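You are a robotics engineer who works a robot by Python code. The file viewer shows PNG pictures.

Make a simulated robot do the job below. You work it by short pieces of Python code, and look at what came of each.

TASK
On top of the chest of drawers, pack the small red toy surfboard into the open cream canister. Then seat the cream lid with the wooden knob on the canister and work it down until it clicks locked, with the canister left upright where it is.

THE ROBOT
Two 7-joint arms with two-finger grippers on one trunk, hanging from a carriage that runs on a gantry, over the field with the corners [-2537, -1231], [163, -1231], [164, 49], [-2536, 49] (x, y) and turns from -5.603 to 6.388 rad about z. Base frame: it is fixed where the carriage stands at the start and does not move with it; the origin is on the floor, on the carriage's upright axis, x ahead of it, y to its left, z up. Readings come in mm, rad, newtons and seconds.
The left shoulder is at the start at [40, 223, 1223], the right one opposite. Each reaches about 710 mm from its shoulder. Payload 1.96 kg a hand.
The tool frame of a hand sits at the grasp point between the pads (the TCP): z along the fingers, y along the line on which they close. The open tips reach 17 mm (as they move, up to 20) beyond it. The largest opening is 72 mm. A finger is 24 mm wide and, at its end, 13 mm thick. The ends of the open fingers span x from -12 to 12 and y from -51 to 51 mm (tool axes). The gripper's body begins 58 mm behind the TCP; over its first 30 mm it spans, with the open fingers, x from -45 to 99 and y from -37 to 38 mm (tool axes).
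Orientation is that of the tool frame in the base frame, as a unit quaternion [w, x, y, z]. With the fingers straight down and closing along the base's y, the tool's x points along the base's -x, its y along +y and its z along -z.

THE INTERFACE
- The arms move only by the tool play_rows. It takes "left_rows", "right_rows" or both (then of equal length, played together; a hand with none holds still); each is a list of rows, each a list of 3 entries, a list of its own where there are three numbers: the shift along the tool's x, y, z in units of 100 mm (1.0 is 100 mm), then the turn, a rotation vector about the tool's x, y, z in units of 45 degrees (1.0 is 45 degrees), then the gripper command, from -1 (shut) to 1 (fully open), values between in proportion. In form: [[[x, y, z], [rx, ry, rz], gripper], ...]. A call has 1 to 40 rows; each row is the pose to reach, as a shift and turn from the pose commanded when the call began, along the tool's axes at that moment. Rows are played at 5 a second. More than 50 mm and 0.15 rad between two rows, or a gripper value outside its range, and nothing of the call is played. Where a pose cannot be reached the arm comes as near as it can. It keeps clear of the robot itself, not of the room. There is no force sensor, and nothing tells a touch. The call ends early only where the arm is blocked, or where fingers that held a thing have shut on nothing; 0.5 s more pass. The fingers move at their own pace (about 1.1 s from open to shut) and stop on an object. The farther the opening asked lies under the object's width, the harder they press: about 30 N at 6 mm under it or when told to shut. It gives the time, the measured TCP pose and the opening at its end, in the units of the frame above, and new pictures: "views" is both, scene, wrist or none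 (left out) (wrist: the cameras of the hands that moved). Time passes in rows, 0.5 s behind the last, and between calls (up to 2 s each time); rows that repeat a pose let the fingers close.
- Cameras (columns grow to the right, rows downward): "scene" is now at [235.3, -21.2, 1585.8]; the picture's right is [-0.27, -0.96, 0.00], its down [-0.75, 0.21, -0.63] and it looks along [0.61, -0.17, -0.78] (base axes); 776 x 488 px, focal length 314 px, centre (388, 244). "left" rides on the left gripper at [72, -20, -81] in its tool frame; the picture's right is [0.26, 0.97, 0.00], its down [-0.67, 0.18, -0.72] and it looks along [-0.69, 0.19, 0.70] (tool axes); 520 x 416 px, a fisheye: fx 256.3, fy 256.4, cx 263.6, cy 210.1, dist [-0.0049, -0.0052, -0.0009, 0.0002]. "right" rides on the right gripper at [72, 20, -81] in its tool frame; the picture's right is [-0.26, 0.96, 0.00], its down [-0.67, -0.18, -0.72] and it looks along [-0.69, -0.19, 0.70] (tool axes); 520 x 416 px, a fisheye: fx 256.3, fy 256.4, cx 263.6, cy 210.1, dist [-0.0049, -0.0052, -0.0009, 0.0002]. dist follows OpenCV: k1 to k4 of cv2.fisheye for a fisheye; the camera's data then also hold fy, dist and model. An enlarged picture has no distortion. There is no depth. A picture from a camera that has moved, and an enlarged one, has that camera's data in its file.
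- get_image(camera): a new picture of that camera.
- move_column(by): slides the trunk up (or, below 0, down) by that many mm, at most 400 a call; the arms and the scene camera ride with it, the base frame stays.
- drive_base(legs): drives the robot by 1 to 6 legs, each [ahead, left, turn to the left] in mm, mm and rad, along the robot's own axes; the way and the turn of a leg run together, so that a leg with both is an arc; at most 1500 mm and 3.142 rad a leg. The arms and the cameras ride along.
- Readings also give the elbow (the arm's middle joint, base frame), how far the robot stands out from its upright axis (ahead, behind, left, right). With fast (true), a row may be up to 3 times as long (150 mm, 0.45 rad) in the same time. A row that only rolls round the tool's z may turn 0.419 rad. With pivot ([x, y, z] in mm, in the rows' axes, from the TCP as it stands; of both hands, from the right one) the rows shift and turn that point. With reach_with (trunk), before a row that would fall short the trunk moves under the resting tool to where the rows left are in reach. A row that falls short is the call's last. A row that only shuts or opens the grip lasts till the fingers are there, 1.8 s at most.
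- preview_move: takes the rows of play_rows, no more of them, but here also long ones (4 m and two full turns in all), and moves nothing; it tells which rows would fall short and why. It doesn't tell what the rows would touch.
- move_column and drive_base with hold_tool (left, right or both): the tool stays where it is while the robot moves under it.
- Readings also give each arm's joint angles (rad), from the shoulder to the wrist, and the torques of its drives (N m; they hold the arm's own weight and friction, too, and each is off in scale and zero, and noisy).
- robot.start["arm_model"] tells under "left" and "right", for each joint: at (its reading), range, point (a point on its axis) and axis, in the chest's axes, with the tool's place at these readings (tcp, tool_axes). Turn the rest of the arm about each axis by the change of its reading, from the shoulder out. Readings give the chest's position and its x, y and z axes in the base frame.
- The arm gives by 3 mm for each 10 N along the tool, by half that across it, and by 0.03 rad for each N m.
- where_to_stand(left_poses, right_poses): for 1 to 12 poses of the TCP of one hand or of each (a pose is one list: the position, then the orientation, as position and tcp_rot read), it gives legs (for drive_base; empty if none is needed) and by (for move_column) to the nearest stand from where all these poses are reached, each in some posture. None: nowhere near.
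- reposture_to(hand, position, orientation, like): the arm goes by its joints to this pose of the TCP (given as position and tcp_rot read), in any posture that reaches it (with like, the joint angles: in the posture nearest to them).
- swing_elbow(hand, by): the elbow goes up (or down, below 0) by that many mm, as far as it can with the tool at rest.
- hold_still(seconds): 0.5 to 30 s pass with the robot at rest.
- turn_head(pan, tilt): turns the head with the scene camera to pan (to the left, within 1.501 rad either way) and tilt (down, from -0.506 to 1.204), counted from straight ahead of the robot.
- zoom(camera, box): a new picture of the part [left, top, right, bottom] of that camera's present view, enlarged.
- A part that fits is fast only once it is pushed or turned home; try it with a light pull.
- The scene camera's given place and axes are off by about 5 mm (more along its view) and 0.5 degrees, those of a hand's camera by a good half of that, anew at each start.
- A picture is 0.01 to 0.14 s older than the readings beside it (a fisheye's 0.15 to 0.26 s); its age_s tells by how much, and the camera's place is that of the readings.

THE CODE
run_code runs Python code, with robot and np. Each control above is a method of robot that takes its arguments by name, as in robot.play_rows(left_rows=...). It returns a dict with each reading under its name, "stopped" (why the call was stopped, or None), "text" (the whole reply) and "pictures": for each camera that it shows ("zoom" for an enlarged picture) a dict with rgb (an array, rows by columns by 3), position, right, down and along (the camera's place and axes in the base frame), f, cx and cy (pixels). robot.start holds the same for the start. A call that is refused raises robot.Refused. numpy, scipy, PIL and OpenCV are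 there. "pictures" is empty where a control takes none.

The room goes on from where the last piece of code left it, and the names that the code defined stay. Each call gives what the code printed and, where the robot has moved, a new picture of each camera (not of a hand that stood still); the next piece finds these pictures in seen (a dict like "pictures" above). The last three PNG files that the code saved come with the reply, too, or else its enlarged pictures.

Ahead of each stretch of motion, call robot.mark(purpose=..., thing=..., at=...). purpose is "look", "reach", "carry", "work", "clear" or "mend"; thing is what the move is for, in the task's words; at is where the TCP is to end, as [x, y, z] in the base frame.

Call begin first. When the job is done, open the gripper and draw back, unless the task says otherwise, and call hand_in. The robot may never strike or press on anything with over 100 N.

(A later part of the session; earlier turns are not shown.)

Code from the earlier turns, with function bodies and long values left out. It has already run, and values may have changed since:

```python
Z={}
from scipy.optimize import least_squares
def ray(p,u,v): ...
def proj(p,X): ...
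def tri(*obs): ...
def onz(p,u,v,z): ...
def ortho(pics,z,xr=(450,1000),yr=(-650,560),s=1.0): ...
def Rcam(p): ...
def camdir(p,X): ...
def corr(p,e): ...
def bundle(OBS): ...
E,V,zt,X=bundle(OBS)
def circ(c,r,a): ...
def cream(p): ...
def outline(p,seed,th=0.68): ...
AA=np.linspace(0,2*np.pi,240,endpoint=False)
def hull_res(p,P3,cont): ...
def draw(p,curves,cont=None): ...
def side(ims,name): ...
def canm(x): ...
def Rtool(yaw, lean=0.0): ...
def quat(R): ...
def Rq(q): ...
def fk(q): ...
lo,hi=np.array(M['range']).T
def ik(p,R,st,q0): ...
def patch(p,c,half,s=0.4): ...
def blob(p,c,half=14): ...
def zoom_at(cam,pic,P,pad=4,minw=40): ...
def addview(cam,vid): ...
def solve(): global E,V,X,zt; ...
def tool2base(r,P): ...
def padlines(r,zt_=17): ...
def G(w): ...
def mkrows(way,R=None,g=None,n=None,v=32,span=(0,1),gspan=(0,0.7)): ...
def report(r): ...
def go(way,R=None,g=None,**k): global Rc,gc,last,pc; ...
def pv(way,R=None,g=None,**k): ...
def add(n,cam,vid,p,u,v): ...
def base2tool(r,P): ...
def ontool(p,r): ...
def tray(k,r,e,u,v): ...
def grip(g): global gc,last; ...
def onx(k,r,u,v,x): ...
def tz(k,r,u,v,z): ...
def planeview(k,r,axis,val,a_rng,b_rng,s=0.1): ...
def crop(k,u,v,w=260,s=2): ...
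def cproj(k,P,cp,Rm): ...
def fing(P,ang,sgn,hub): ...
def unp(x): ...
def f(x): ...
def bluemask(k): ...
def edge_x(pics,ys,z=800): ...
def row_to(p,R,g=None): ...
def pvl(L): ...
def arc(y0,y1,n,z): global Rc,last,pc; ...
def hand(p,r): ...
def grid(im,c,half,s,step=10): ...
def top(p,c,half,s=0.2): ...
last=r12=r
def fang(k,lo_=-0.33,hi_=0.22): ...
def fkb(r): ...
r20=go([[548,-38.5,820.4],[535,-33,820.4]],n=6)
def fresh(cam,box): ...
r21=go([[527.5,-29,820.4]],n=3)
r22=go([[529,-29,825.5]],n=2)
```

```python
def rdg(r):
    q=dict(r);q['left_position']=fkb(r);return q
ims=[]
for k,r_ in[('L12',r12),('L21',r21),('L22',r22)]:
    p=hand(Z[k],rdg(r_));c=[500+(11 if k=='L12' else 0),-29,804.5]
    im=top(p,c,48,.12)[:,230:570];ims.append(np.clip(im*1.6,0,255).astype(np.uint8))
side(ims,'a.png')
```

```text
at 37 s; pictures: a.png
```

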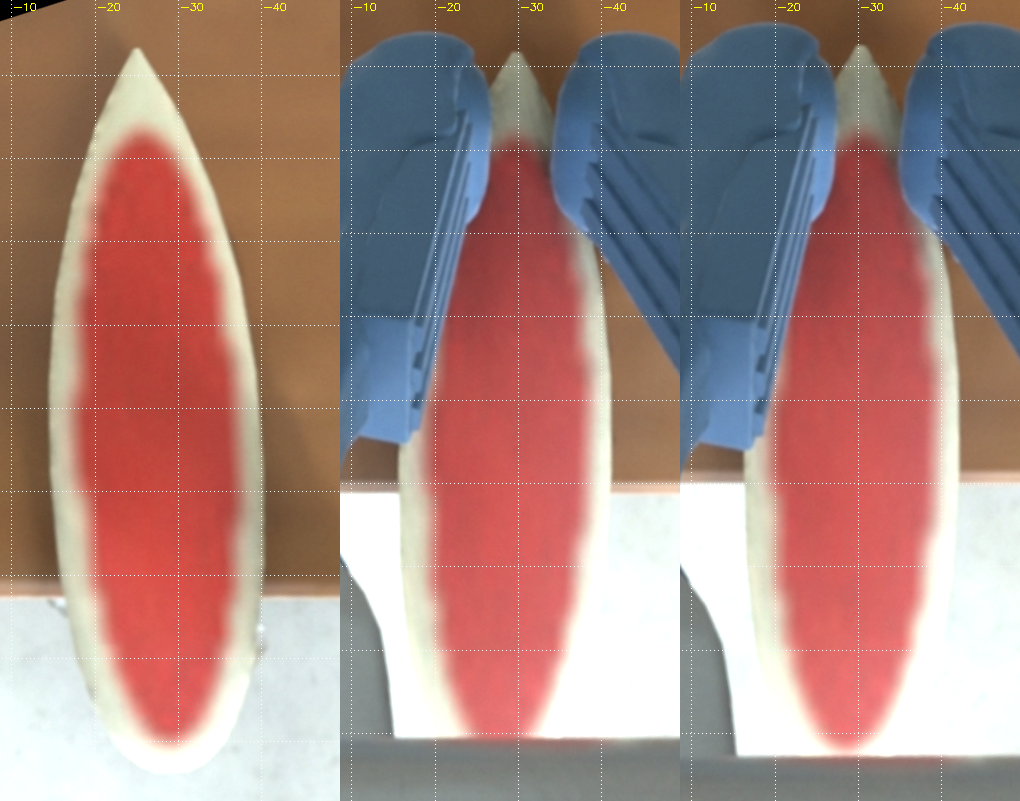

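```python
W=[(528,-29,829,30),(522,-29,832,31),(508,-28.7,833,35),(490,-28.3,832,40),(474,-28,828,44),(467,-28,820,45),(466.3,-28,811,45),(466.5,-28,805.8,45)]
rows=[row_to(w[:3],Rtool(-180,w[3]),G(40)) for w in W]
t=robot.preview_move(left_rows=rows)['text'];print(t)
if t.startswith('every'):
    r=robot.play_rows(left_rows=rows);pc,gc,Rc=np.array(W[-1][:3],float),G(40),Rtool(-180,45);last=r23=r;report(r);print(fkb(r))
    Z['L23']=fresh('left',[150,10,370,230])
    side([Z['L23']['rgb'],top(hand(Z['L23'],rdg(r23)),[497,-30,803],48,.15)],'a.png')
```

```text
every row is in reach
t 39.1 stopped None pos [465.9, -27.7, 805.2] cmd [466.5 -28.  805.8] err [-0.6  0.3 -0.6] rot err [ 0.0026 -0.0031 -0.0011] w 40.4
  q [1.293, -0.386, 0.353, 1.881, 1.395, 0.396, -1.208] tau [7.42, -1.38, 0.57, 1.74, 1.23, -0.14, -0.01] chest [152.3, 35.8, 1222.7]
[466.9067 -27.5761 805.1923]
at 39 s; pictures: scene, left, a.png
```

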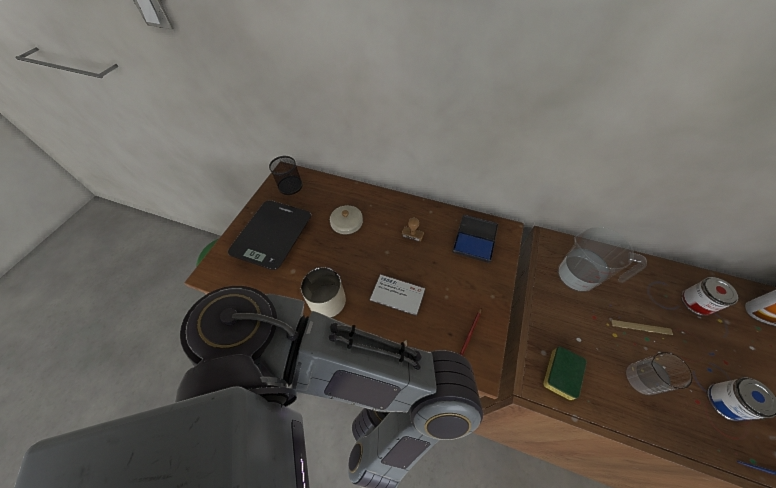

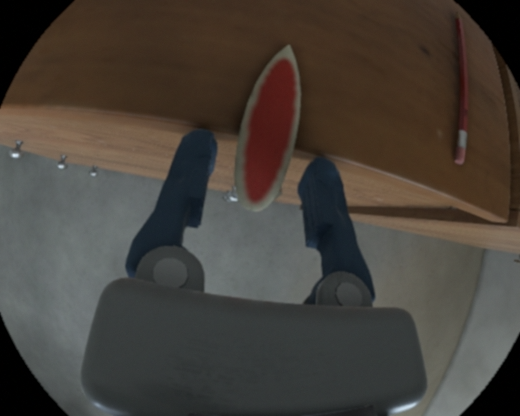

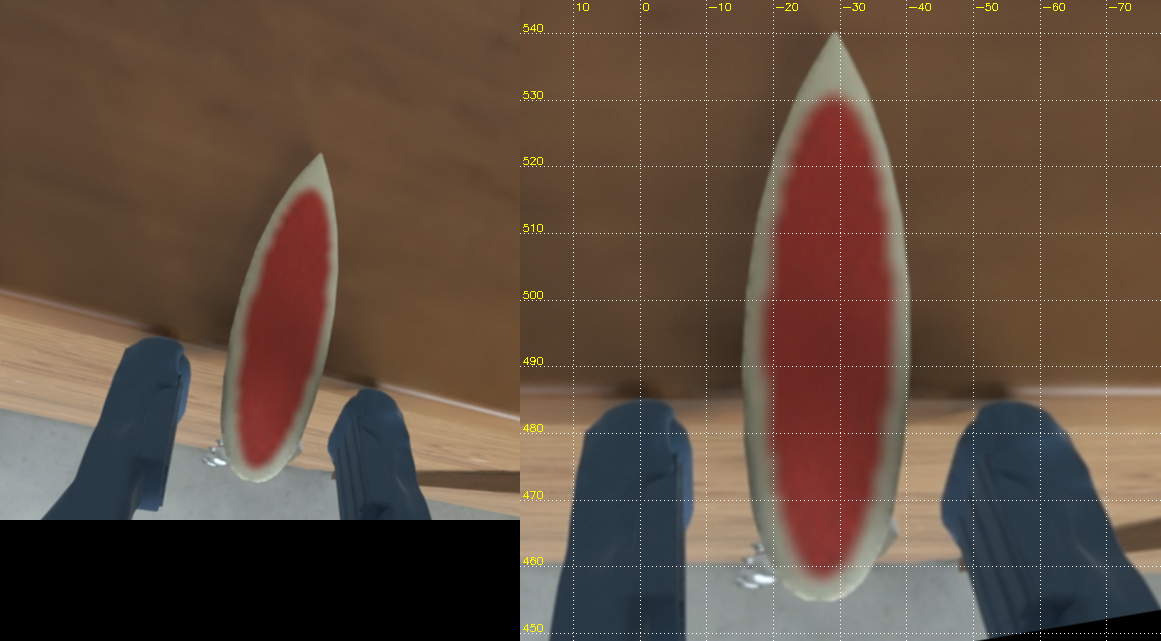

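```python
tgt=pc+[0,-0.3,-0.6]
r=robot.play_rows(left_rows=[row_to(tgt,Rc,G(20))]*4);pc,gc=tgt,G(20);last=r24=r;report(r);print(fkb(r))
Z['L24']=fresh('left',[150,10,370,230]);print(fang('L24'),Z['L24']['age_s'])
side([Z['L24']['rgb'],top(hand(Z['L24'],rdg(r24)),[497,-30,803],48,.15)],'a.png')
```

```text
t 40.4 stopped None pos [467.4, -27.9, 804.5] cmd [466.5 -28.3 805.2] err [ 0.9  0.4 -0.7] rot err [ 0.0026 -0.0031 -0.0011] w 20.2
  q [1.292, -0.386, 0.351, 1.874, 1.391, 0.396, -1.213] tau [7.79, -1.19, 0.78, 1.9, 1.34, -0.21, 0.0] chest [152.3, 35.7, 1222.7]
[467.1912 -28.5473 804.1702]
-0.2 0.234
at 40 s; pictures: scene, left, a.png
```

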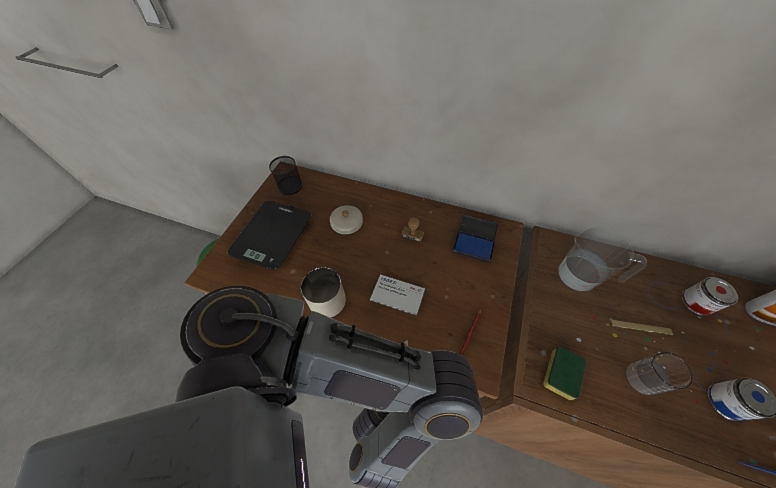

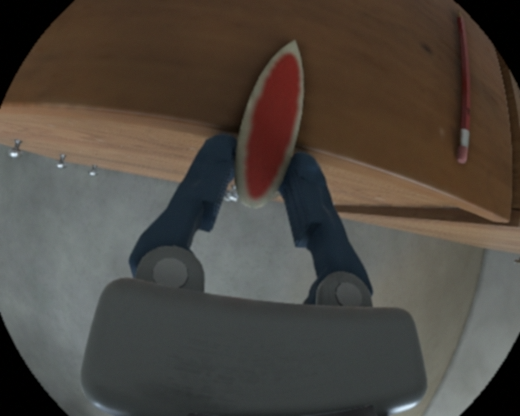

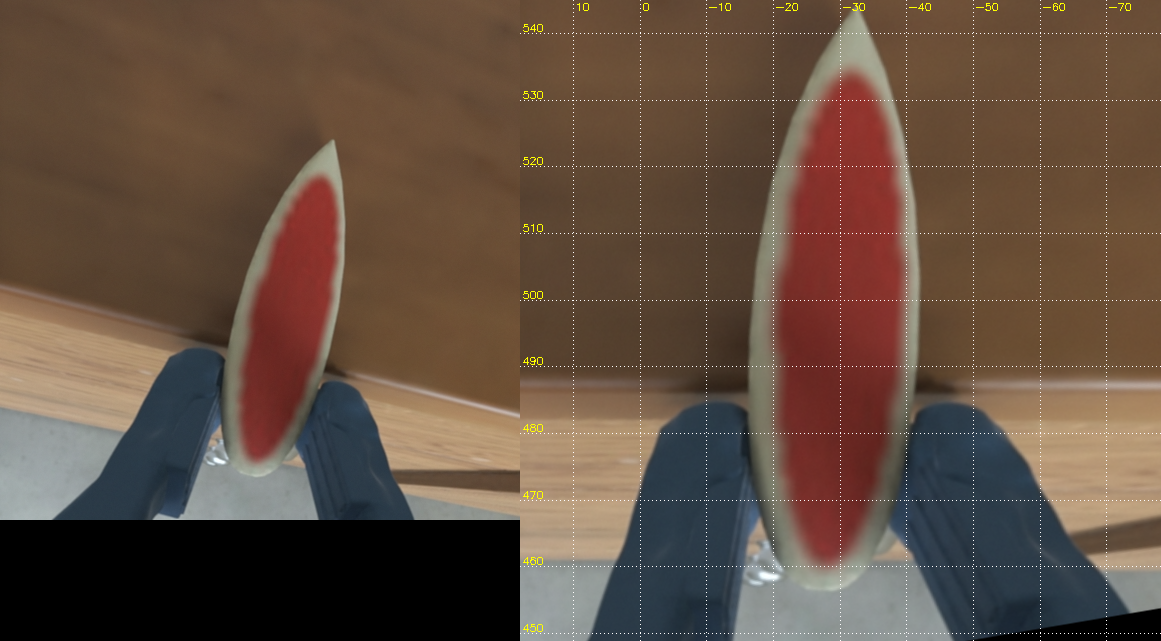

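```python
Z['L25']=fresh('left',[150,10,370,230]);print(fang('L25'))
Z['L25z']=robot.zoom(camera='left',box=[205,110,325,230])['pictures']['zoom']
side([np.clip(Z['L25z']['rgb']*1.7,0,255).astype(np.uint8),top(hand(Z['L25'],rdg(r24)),[499,-30,803],48,.15)],'a.png')
Z['L25w']=robot.zoom(camera='left',box=[380,10,500,180])['pictures']['zoom']
side([top(hand(Z['L25w'],rdg(r24)),[555,-135,800.5],55,.2),top(corr(Z['S1surf'],E['scene']+V['scene1']),[555,-135,800.05],55,.2)],'b.png')
```

```text
-0.2
at 40 s; pictures: a.png, b.png
```

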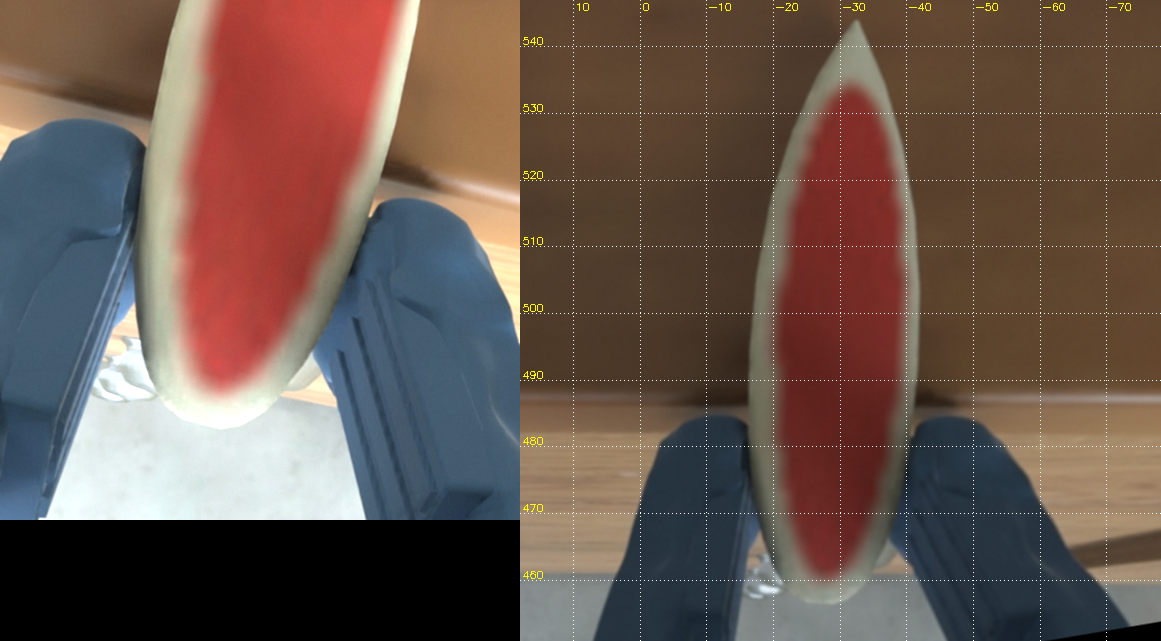

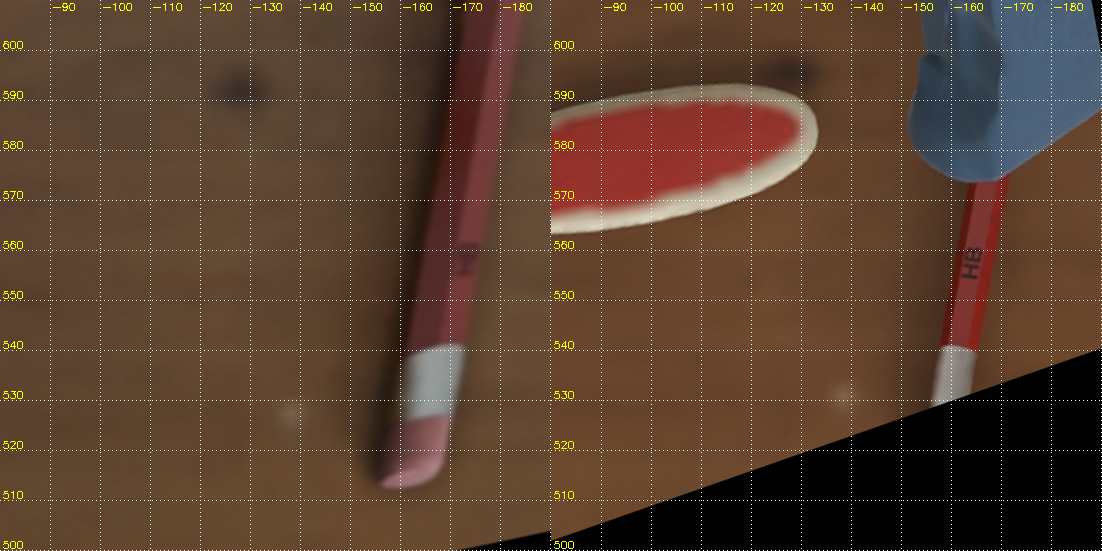

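```python
robot.mark(purpose='carry',thing='small red toy surfboard',at=[574,190,857])
r26=go([pc+[0,0,8]],n=3);print(fkb(r26))
for i in range(3): rr=robot.get_image(camera='left')
Z['L26']=fresh('left',[150,10,370,230]);print(fang('L26'))
side([Z['L25']['rgb'],Z['L26']['rgb']],'a.png')
```

```text
t 41.3 stopped None pos [468.3, -27.1, 811.6] cmd [466.5 -28.3 813.2] err [ 1.8  1.2 -1.6] rot err [ 0.0008  0.0014 -0.0018] w 20.2
  q [1.314, -0.386, 0.365, 1.908, 1.4, 0.391, -1.197] tau [8.13, -1.59, 1.01, 2.18, 1.41, -0.26, 0.04] chest [152.4, 35.7, 1222.7]
[467.0237 -28.295  810.7725]
-0.198
at 41 s; pictures: scene, left, a.png
```

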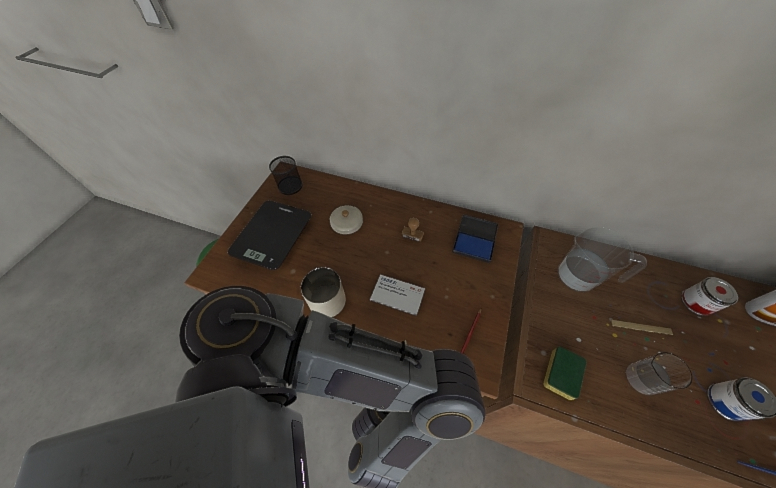

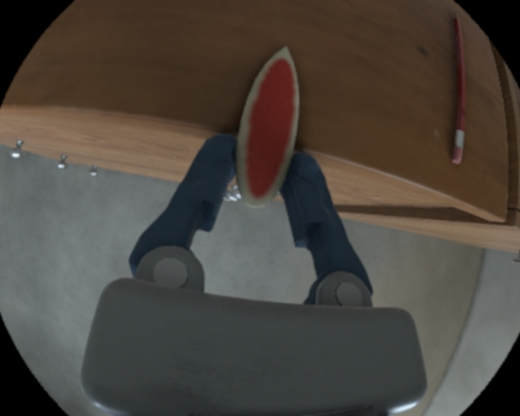

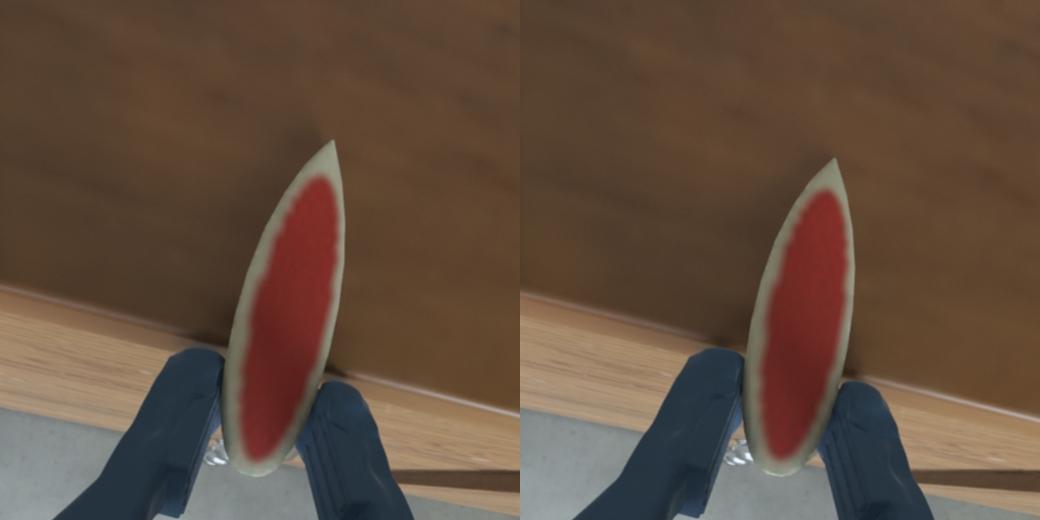

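```python
robot.mark(purpose='reach',thing='small red toy surfboard',at=[467,-28.3,812])
r27=grip(G(15.5))
def settle():
    for i in range(4): robot.get_image(camera='left')
settle()
Z['L27']=fresh('left',[150,10,370,230]);print(fang('L27'))
Z['L27z']=robot.zoom(camera='left',box=[205,110,325,230])['pictures']['zoom']
side([Z['L26']['rgb'],Z['L27']['rgb'],np.clip(Z['L27z']['rgb']*1.7,0,255).astype(np.uint8)],'a.png');print(r27['text'])
```

```text
t 42.2 stopped stopped in row 1 (left hand): the held thing left the tool; the commanded pose is now the measured one pos [468.2, -27.0, 811.6] cmd [466.5 -28.3 813.2] err [ 1.7  1.3 -1.6] rot err [ 0.0015 -0.0005 -0.0037] w 15.2
  q [1.314, -0.387, 0.365, 1.908, 1.4, 0.391, -1.197] tau [7.76, -1.15, 0.75, 1.96, 1.33, -0.21, 0.0] chest [152.3, 35.7, 1222.7]
-0.236
t: 42.2
left_position: [468.2, -27.0, 811.6]
left_tcp_rot: [0.0, 0.924, -0.002, 0.383]
left_gripper_width: 15.2
left_joint angles: [1.314, -0.387, 0.365, 1.908, 1.4, 0.391, -1.197]
left_joint torques: [7.76, -1.15, 0.75, 1.96, 1.33, -0.21, 0.0]
left_elbow: [397.3, -115.0, 1136.3]
right_position: [30.1, -532.9, 1126.1]
right_tcp_rot: [0.0, 0.464, 0.886, 0.0]
right_gripper_width: 71.9
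right_joint angles: [2.609, 0.251, -0.478, 1.566, -0.079, -0.993, -0.468]
right_joint torques: [7.48, -4.86, -0.35, -3.6, 0.12, 0.0, 0.03]
right_elbow: [13.2, -287.1, 1426.1]
left joints allow a turn about the tool's z of: [1.745, -4.189]
trunk travel left (down, up): [-546.0, 294.0]
robot x, y, heading: [152.7, 31.1, -0.962]
stands out: [445.0, 94.0, 289.0, 476.0]
chest position: [152.3, 35.7, 1222.7]
chest axes: [[0.569, -0.8224, 0.0], [0.8224, 0.569, 0.0], [0.0, 0.0, 1.0]]
head pan, tilt: [1.3, 0.981]
stopped in row 1 (left hand): the held thing left the tool; the commanded pose is now the measured one
at 42 s; pictures: scene, left, a.png
```

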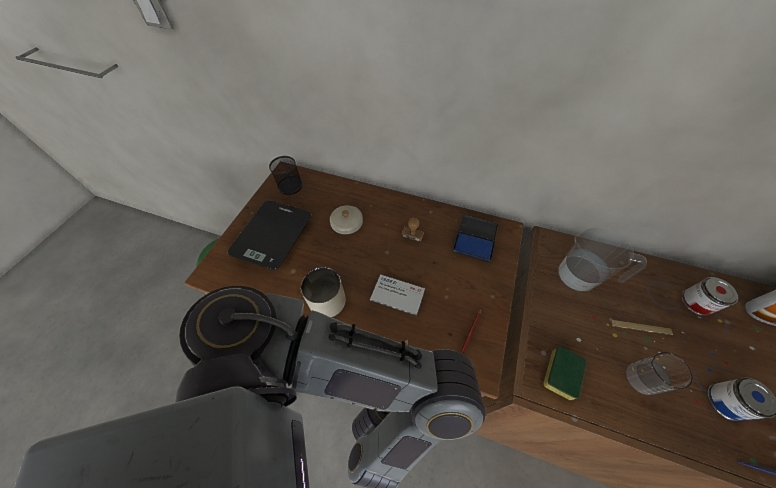

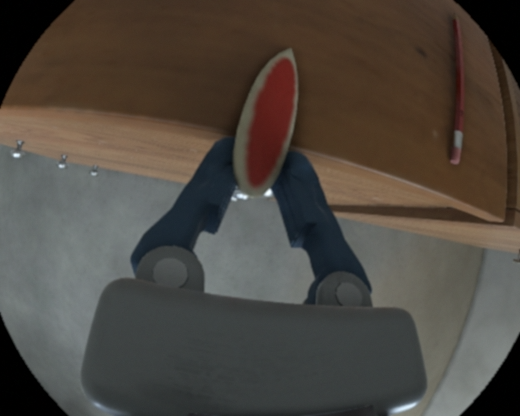

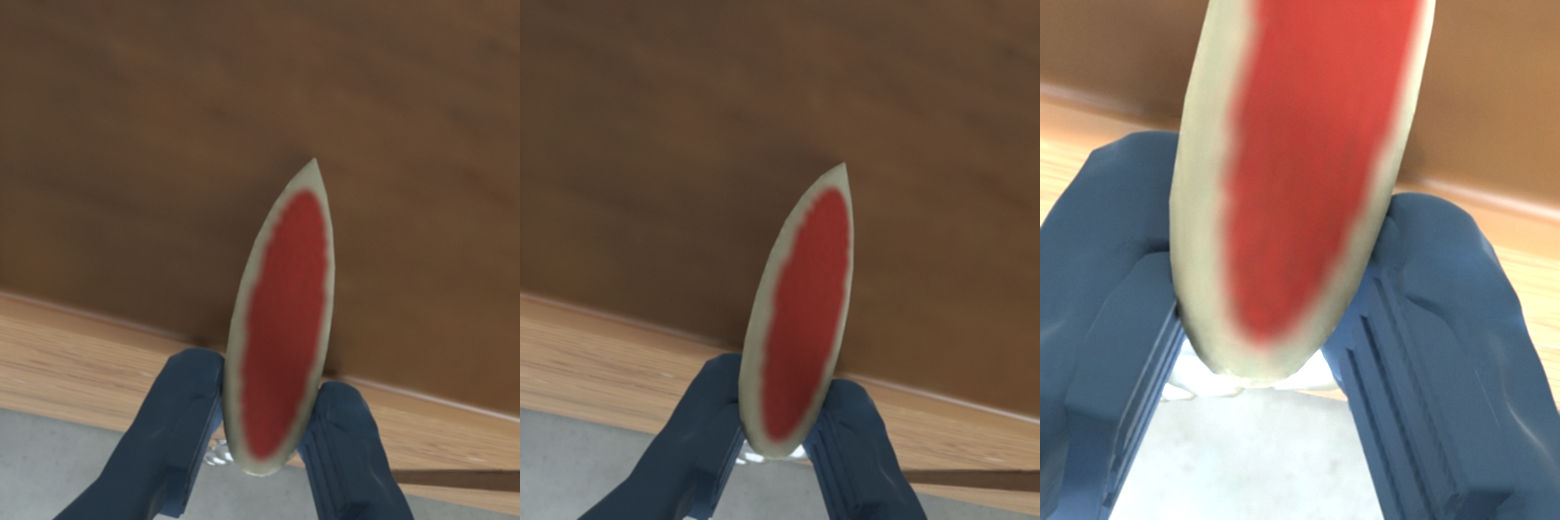

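```python
pc=fkb(r27)+[0,0,0.3];Rc=Rq(r27['left_tcp_rot'])
print(onz(hand(Z['L27'],rdg(r27)),324,163,802),onz(hand(Z['L25'],rdg(r24)),333,140,803.5))
def Rflat(psi,dl,sg):
    psi,dl=np.radians([psi,dl]);z=np.array([np.cos(dl)*np.cos(psi),np.cos(dl)*np.sin(psi),-np.sin(dl)]);x=sg*np.array([-np.sin(psi),np.cos(psi),0])
    return np.stack([x,np.cross(z,x),z],1)
q0=np.array(r27['left_joint angles'])
for stn in [(153,36,1222.5,-.9655),(153,36,1290,-.9655),(50,36,1222.5,-.9655),(-20,36,1222.5,-.9655),(-50,36,1150,-.9655)]:
    print(stn)
    for psi in(-50,-35,-20):
        for dl in(0,12):
            R=Rflat(psi,dl,-1);p=np.array([477,-29,803])-10*R[:,2]
            q,e,el=ik(p,R,np.array(stn),q0);print('  ',psi,dl,q.round(2),round(e,1),el.round(0))
```

```text
[542.8066 -32.7313 802.    ] [543.4619 -32.3954 803.5   ]
(153, 36, 1222.5, -0.9655)
   -50 0 [-0.6  -0.4  -2.49  1.46  0.87 -0.66 -2.09] 0.0 [ 220.  179. 1006.]
   -50 12 [-0.7  -0.4  -2.57  1.67  0.72 -0.41 -1.91] 13.7 [ 207.  195. 1019.]
   -35 0 [-0.22 -0.4  -1.96  0.81  1.47 -0.7  -2.76] 29.2 [269. 122. 976.]
   -35 12 [ 0.93 -0.4  -0.08  1.52  1.47  0.8  -2.97] 105.0 [ 378.  -72. 1057.]
   -20 0 [-0.14 -0.4  -2.01  0.59  1.47 -1.03 -3.  ] 30.2 [281. 104. 974.]
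   -20 12 [ 1.04 -0.4   0.06  1.57  1.47  0.56 -2.93] 96.4 [ 383.  -87. 1077.]
(153, 36, 1290, -0.9655)
   -50 0 [-0.34 -0.14 -2.5   0.77  1.05 -0.92 -2.41] 0.0 [ 305.  171. 1037.]
   -50 12 [-0.11 -0.4  -1.57  0.86  1.47 -0.04 -2.66] 6.6 [ 280.  109. 1041.]
   -35 0 [-0.29 -0.3  -2.35  0.75  1.01 -0.99 -2.49] 0.0 [ 281.  140. 1040.]
   -35 12 [-0.05 -0.4  -1.44  0.6   1.47 -0.21 -2.89] 15.0 [ 287.  100. 1040.]
   -20 0 [-0.18 -0.38 -2.23  0.63  0.98 -1.15 -2.59] 0.0 [ 280.  110. 1041.]
   -20 12 [-0.03 -0.4  -1.53  0.42  1.42 -0.57 -3.  ] 15.3 [ 291.   94. 1039.]
(50, 36, 1222.5, -0.9655)
   -50 0 [-0.3  -0.27 -2.19  1.33  1.02 -0.45 -2.04] 0.0 [182. 153. 972.]
   -50 12 [ 0.08 -0.4  -1.48  1.37  1.47  0.2  -2.19] 11.8 [203.  72. 972.]
   -35 0 [ 0.12 -0.4  -1.39  1.04  1.47 -0.13 -2.52] 12.3 [207.  65. 973.]
   -35 12 [ 0.26 -0.4  -1.15  1.15  1.47  0.2  -2.46] 36.7 [222.  40. 978.]
   -20 0 [ 0.21 -0.4  -1.24  0.8   1.47 -0.29 -2.8 ] 22.9 [217.  50. 976.]
   -20 12 [ 0.84 -0.4  -0.33  1.38  1.47  0.48 -2.76] 35.4 [ 272.  -58. 1040.]
(-20, 36, 1222.5, -0.9655)
   -50 0 [-0.13 -0.1  -2.1   1.14  1.06 -0.38 -2.04] 0.0 [173. 146. 961.]
   -50 12 [-0.15 -0.21 -2.06  1.43  0.98 -0.04 -1.89] 0.0 [145. 134. 964.]
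   -35 0 [-0.07 -0.32 -1.98  1.26  0.9  -0.37 -2.1 ] 0.0 [134. 101. 967.]
   -35 12 [ 0.5  -0.4  -1.    1.37  1.38  0.42 -2.4 ] 0.0 [180.  -3. 996.]
   -20 0 [ 0.44 -0.4  -1.03  1.07  1.35 -0.01 -2.64] 0.0 [174.   7. 991.]
   -20 12 [ 0.76 -0.4  -0.61  1.37  1.37  0.41 -2.65] 0.0 [ 201.  -46. 1029.]
(-50, 36, 1150, -0.9655)
   -50 0 [-0.15 -0.16 -2.07  1.55  1.   -0.17 -1.74] 0.0 [127. 140. 890.]
   -50 12 [-0.17 -0.19 -2.1   1.74  0.96  0.12 -1.6 ] 0.0 [117. 141. 891.]
   -35 0 [ 0.47 -0.4  -1.17  1.51  1.43  0.25 -2.19] 0.0 [150.   1. 922.]
   -35 12 [ 0.69 -0.4  -0.95  1.69  1.47  0.6  -2.17] 4.1 [172. -36. 948.]
   -20 0 [ 0.79 -0.4  -0.72  1.48  1.47  0.31 -2.49] 4.6 [178. -51. 962.]
   -20 12 [ 1.02 -0.4  -0.54  1.73  1.42  0.56 -2.49] 0.0 [ 195.  -82. 1001.]
at 42 s; pictures: none, as the robot has not moved
```

```python
best=[]
R=Rflat(0,15,1);p=np.array([480,-29,803])-12*R[:,2]
for dx in(-120,-160,-200,-240):
    for dy in(0,-60,-120):
        for h in(-.9655,-.75):
            q,e,el=ik(p,R,np.array([153+dx,36+dy,1222.5,h]),np.array([1.0,-0.2,0.,1.6,1.2,0.4,0.5]))
            if e<0.5: print(dx,dy,h,q.round(2),round(min((q-lo).min(),(hi-q).min()),2))
robot.mark(purpose='mend',thing='small red toy surfboard',at=[440,-28,793])
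W=[(466.3,-28.3,808),(465.8,-28.3,803),(465.3,-28.3,798),(465,-28.3,794.5),(464,-28.3,792),(458,-28.3,791),(447,-28.3,792),(440,-28.3,794)]
rows=[row_to(w,Rtool(-180,45 if i<5 else 45-(i-4)*1.5),G(15.5) if i<5 else G(34)) for i,w in enumerate(W)]
t=robot.preview_move(left_rows=rows)['text'];print(t)
```

```text
-120 -120 -0.9655 [ 0.74 -0.4  -0.37  1.59  1.44  0.21  0.75] 0.0
-160 0 -0.9655 [ 1.01 -0.34 -0.2   1.33  1.38  0.28  0.23] 0.07
-160 0 -0.75 [ 1.03 -0.33 -0.    1.08  1.44  0.52 -0.13] 0.02
-160 -60 -0.9655 [ 0.92 -0.34 -0.31  1.48  1.37  0.28  0.47] 0.06
-160 -60 -0.75 [ 1.   -0.36 -0.2   1.31  1.43  0.45  0.18] 0.04
-160 -120 -0.9655 [ 0.77 -0.33 -0.44  1.56  1.35  0.28  0.7 ] 0.07
-160 -120 -0.75 [ 0.89 -0.36 -0.37  1.44  1.41  0.43  0.44] 0.04
-200 0 -0.9655 [ 1.04 -0.23 -0.2   1.26  1.31  0.35  0.13] 0.16
-200 0 -0.75 [ 0.98  0.4   1.08  1.2   0.88  1.58 -1.41] 0.42
-200 -60 -0.9655 [ 0.95 -0.24 -0.33  1.41  1.3   0.36  0.38] 0.16
-200 -60 -0.75 [ 1.05 -0.23 -0.13  1.22  1.36  0.58  0.02] 0.11
-200 -120 -0.9655 [ 0.81 -0.24 -0.47  1.49  1.28  0.36  0.61] 0.16
-200 -120 -0.75 [ 0.96 -0.25 -0.33  1.36  1.34  0.54  0.29] 0.13
-240 0 -0.9655 [ 1.06 -0.12 -0.18  1.16  1.23  0.44 -0.01] 0.24
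-240 0 -0.75 [ 1.07  0.3   0.85  1.03  0.94  1.34 -1.23] 0.53
-240 -60 -0.9655 [ 0.99 -0.13 -0.32  1.32  1.22  0.45  0.25] 0.25
-240 -60 -0.75 [ 1.09  0.47  0.81  1.24  0.91  1.45 -1.18] 0.56
-240 -120 -0.9655 [ 0.86 -0.13 -0.47  1.4   1.2   0.45  0.49] 0.26
-240 -120 -0.75 [ 1.03 -0.08 -0.2   1.24  1.27  0.71  0.05] 0.2
every row is in reach
at 42 s; pictures: scene
```

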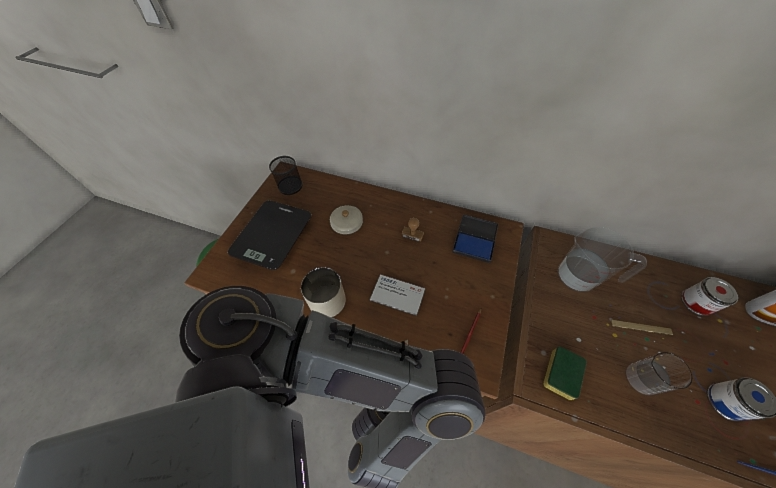

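```python
r=robot.play_rows(left_rows=rows[:5]);pc,gc,Rc=np.array(W[4],float),G(15.5),Rtool(-180,45);last=r28=r;report(r);print(fkb(r))
settle();Z['L28']=fresh('left',[150,0,380,230])
side([Z['L28']['rgb'],top(hand(Z['L28'],rdg(r28)),[499,-30,803],48,.15)],'a.png')
```

```text
t 43.6 stopped None pos [464.0, -29.5, 792.6] cmd [464.  -28.3 792. ] err [ 0.  -1.2  0.6] rot err [ 0.0026 -0.0005 -0.0011] w 15.2
  q [1.25, -0.398, 0.328, 1.815, 1.377, 0.396, -1.234] tau [7.26, -1.86, 0.7, 1.6, 1.24, -0.13, -0.03] chest [152.3, 35.8, 1222.7]
[463.7011 -28.5671 792.6759]
at 44 s; pictures: scene, left, a.png
```

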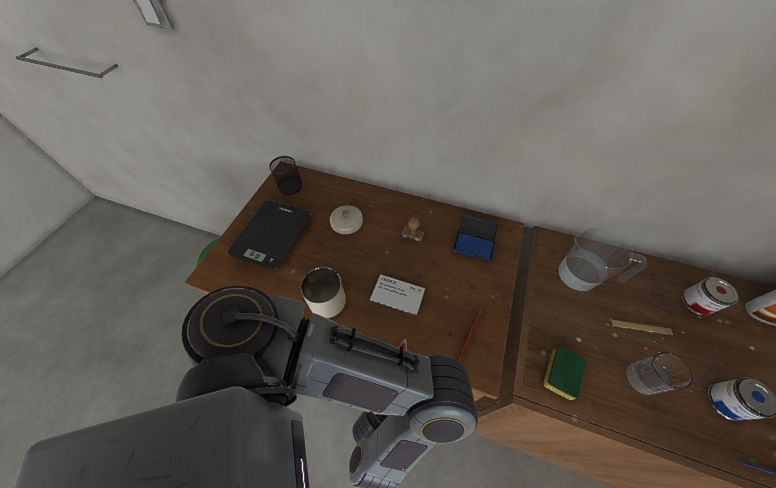

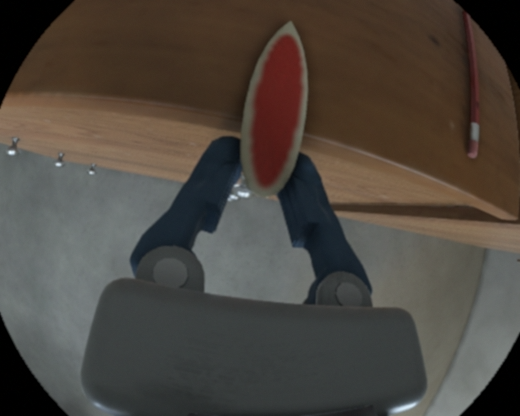

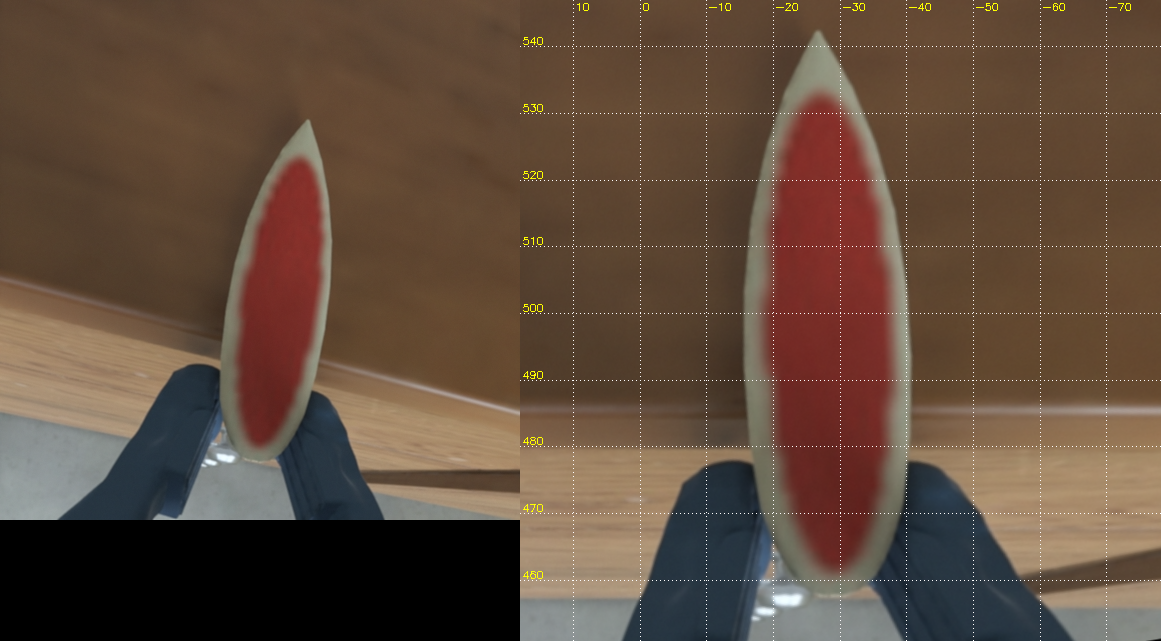

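```python
robot.mark(purpose='mend',thing='small red toy surfboard',at=[254,-28.5,792.5])
r=robot.drive_base(legs=[[-119.5,-172.7,0]]);print(r['text']);last=r29=r
```

```text
t: 45.5
left_position: [251.9, -26.4, 791.8]
left_tcp_rot: [0.0, 0.924, -0.001, 0.382]
left_gripper_width: 15.2
left_joint angles: [1.248, -0.398, 0.326, 1.812, 1.375, 0.398, -1.236]
left_joint torques: [7.58, -1.74, 0.77, 1.89, 1.43, -0.26, 0.03]
left_elbow: [178.4, -111.2, 1123.7]
right_position: [-181.8, -530.5, 1126.5]
right_tcp_rot: [0.0, 0.465, 0.885, 0.0]
right_gripper_width: 71.9
right_joint angles: [2.609, 0.251, -0.478, 1.566, -0.079, -0.993, -0.468]
right_joint torques: [7.29, -5.22, -0.41, -3.55, 0.07, -0.02, 0.0]
right_elbow: [-199.4, -283.6, 1424.5]
trunk travel left (down, up): [-546.0, 294.0]
robot x, y, heading: [-57.9, 37.6, -0.966]
stands out: [445.0, 94.0, 289.0, 476.0]
chest position: [-58.9, 37.8, 1223.3]
chest axes: [[0.5677, -0.8233, -0.0001], [0.8233, 0.5677, -0.0002], [0.0003, 0.0, 1.0]]
head pan, tilt: [1.3, 0.981]
at 45 s; pictures: scene, right, left
```

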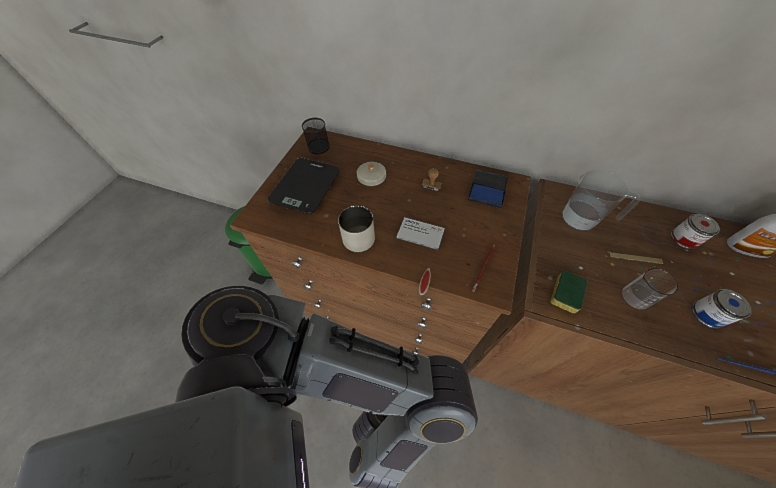

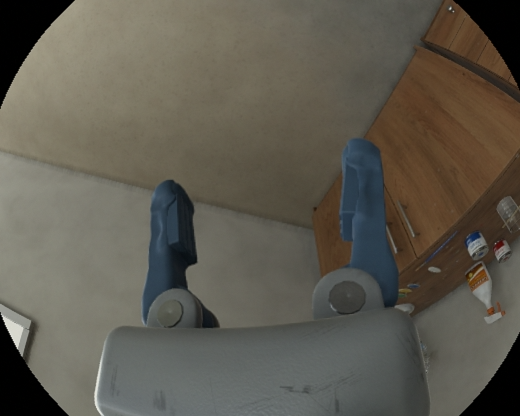

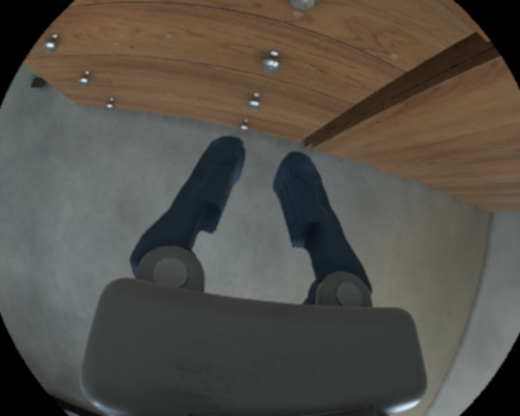

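```python
pc=np.array([252.1,-26.2,791.8]);Rc=Rq(r29['left_tcp_rot'])
ps=addview('scene','scene4');solve()
e4=E['scene']+V['scene4']
Z['can4']=zoom_at('scene',ps,np.vstack([circ([575,198,800],55,AA),circ([575,198,895],55,AA)]))
Z['lid4']=zoom_at('scene',ps,np.vstack([circ([838,258,800],58,AA),circ([838,258,830],58,AA)]))
Z['surf4']=zoom_at('scene',ps,np.array([[560,20,800],[440,-100,700.],[440,20,800]]))
PC=[corr(Z['can'],E['scene']+V['scene0']),corr(ontool(Z['Lcan'],robot.start),E['left']+V['left0']),corr(Z['can4'],e4)]
CC=[outline(p,tuple(proj(p,[575-47,198,840])[0].astype(int))) for p in PC]
s=least_squares(lambda x:np.concatenate([hull_res(p,np.vstack(canm(x)),c) for p,c in zip(PC,CC)]),[575,198,47,800,895],loss='cauchy');print('can',s.x,np.median(abs(s.fun)));can1=s.x
i1=draw(PC[2],canm(s.x),CC[2])
PL=[corr(Z['lid'],E['scene']+V['scene0']),corr(ontool(Z['Llid'],robot.start),E['left']+V['left0']),corr(Z['lid4'],e4)]
CL=[outline(p,tuple(proj(p,[838-25,258,818])[0].astype(int))) for p in PL]
s=least_squares(lambda x:np.concatenate([hull_res(p,np.vstack(canm(x)),c) for p,c in zip(PL,CL)]),[838,258,49,800,816],loss='cauchy');print('lid',s.x,np.median(abs(s.fun)));lid1=s.x
side([i1,draw(PL[2],canm(s.x))],'a.png')
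side([Z['surf4']['rgb'],top(corr(Z['surf4'],e4),[499,-30,802.5],48,.2)],'b.png')
RF=Rflat(0,15,1)
t=pv([[340,-28,822],[425,-29,817]],RF,G(36),span=(0.05,0.95))
```

```text
scene4 A [ 1.8 -0.8]; scene4 B [ 2.  -0.6]; scene4 C [ 1.9 -0.6]; scene4 D [ 1.5 -0.6]; scene4 E [ 2.  -0.6]; scene4 F [ 1.4 -0.4]; scene4 G [ 2.1 -0.6]; scene4 H [ 2.2 -0.8]; scene4 J [ 2.2 -0.5]; scene4 M [9.4 3.6]; 
cost 16.076883172542185 z [800.2371 799.6546] sd 2.3671542916433332
{'scene': array([-0.2416, -0.3054,  0.7208, -0.0019, -0.0108,  0.0016]), 'left': array([ 2.4754,  5.5595,  3.3233, -0.0013,  0.004 ,  0.0008]), 'right': array([-1.317 , -0.1366,  2.9167,  0.0008, -0.0033, -0.0026])}
{'left0': array([ 0.3739, -0.077 ,  0.3204,  0.0003,  0.0022, -0.0002]), 'left1': array([-0.3818, -0.1294,  0.1742,  0.0005, -0.0028,  0.0001]), 'left2': array([ 0.1339,  0.134 , -0.0363, -0.0003,  0.0007,  0.    ]), 'left3': array([-0.027 ,  0.2948, -0.3607, -0.0007,  0.0006,  0.0002]), 'right0': array([-0.1185, -0.0123,  0.1167,  0.0002, -0.0008, -0.0007]), 'scene0': array([ 0.0111, -0.0214, -0.0235, -0.0001, -0.0008,  0.0001]), 'scene1': array([ 0.0082, -0.0381,  0.0262,  0.0003,  0.0002,  0.0001]), 'scene2': array([ 0.0153, -0.0529,  0.0459,  0.0003,  0.0001, -0.0002]), 'scene4': array([-0.0443,  0.1002, -0.0414, -0.0007, -0.0007,  0.0002])}
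can [575.8298 199.3442  48.1155 803.7055 896.875 ] 0.38292285781547797
lid [838.2754 258.8018  50.1272 801.3012 818.0375] 0.5584368619312841
every row is in reach
at 45 s; pictures: scene, a.png, b.png
```

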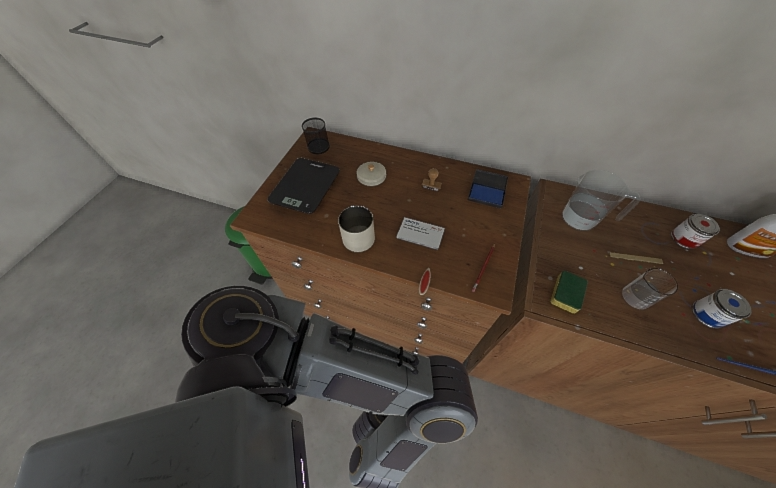

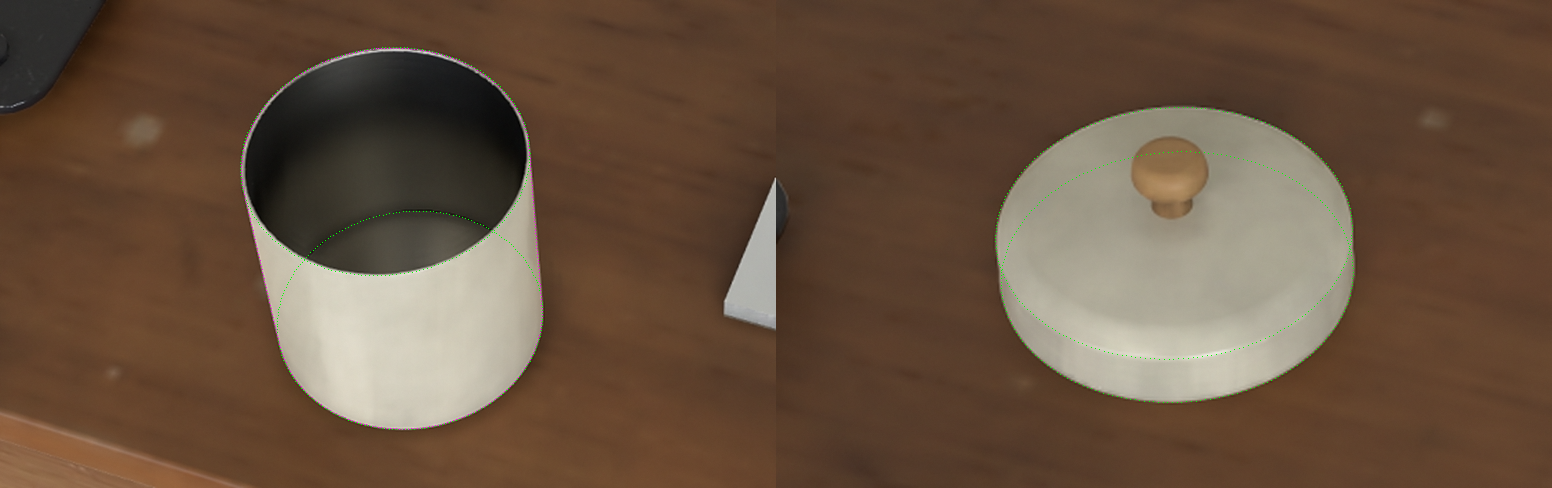

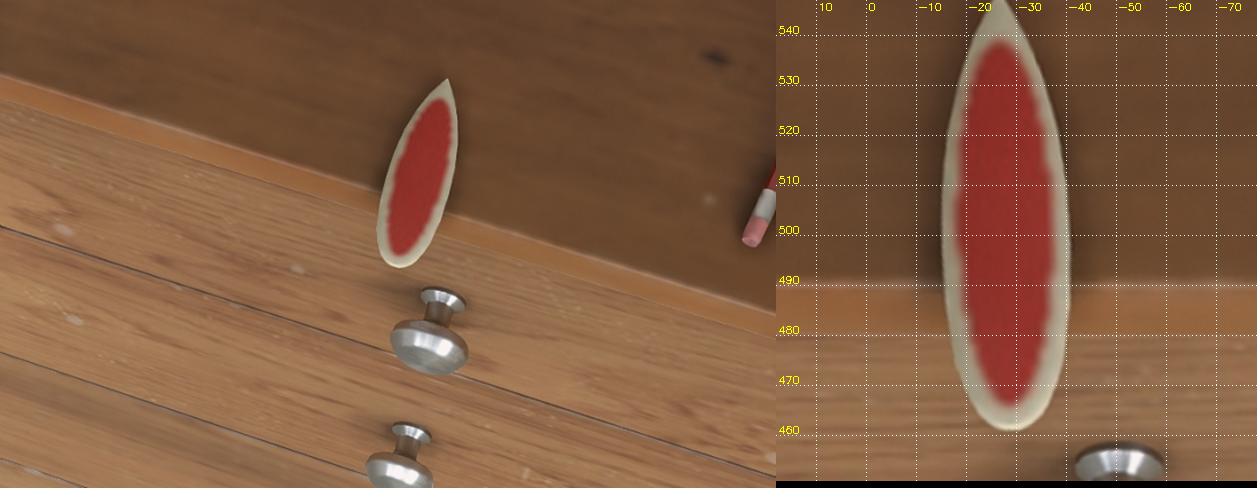

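```python
robot.mark(purpose='reach',thing='small red toy surfboard',at=[467,-28.5,806])
r30=go([[345,-28,815],[432,-28.5,810]],RF,G(30),span=(0.0,0.9),n=18)
settle();Z['L30']=fresh('left',[130,20,380,250]);Z['S30']=zoom_at('scene',ps,np.array([[560,20,800],[400,-100,780.],[400,20,800]]))
side([Z['L30']['rgb'],Z['S30']['rgb']],'a.png')
```

```text
Traceback (most recent call last):
  File "code56", line 3, in <module>
    r30=go([[345,-28,815],[432,-28.5,810]],RF,G(30),span=(0.0,0.9),n=18)
  File "code12", line 23, in go
    r=robot.play_rows(left_rows=rows);pc,Rc,gc,last=p,R,g,r;report(r)
Refused: row 9 steps farther than a row can; nothing moved
at 45 s; pictures: scene
```

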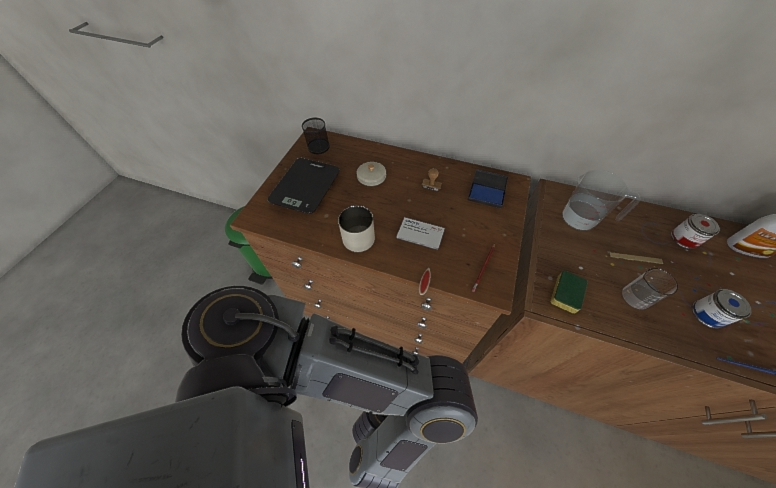

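```python
t=pv([[345,-28,815],[432,-28.5,810]],RF,G(30),span=(0.03,0.97))
if t.startswith('every'):
    r30=go([[345,-28,815],[432,-28.5,810]],RF,G(30),span=(0.03,0.97))
    settle();Z['L30']=fresh('left',[130,20,380,250]);Z['S30']=zoom_at('scene',ps,np.array([[560,20,800],[400,-100,780.],[400,20,800]]))
    side([Z['L30']['rgb'],Z['S30']['rgb']],'a.png')
```

```text
every row is in reach
t 50.0 stopped None pos [432.5, -28.7, 812.8] cmd [432.  -28.5 810. ] err [ 0.5 -0.2  2.8] rot err [ 0.0009 -0.006  -0.0011] w 29.1
  q [1.044, -0.264, -0.136, 1.312, 1.398, 0.351, 0.173] tau [9.71, 0.03, -1.97, 0.68, 1.81, -0.05, -0.02] chest [-59.3, 37.8, 1223.3]
at 50 s; pictures: scene, left, a.png
```

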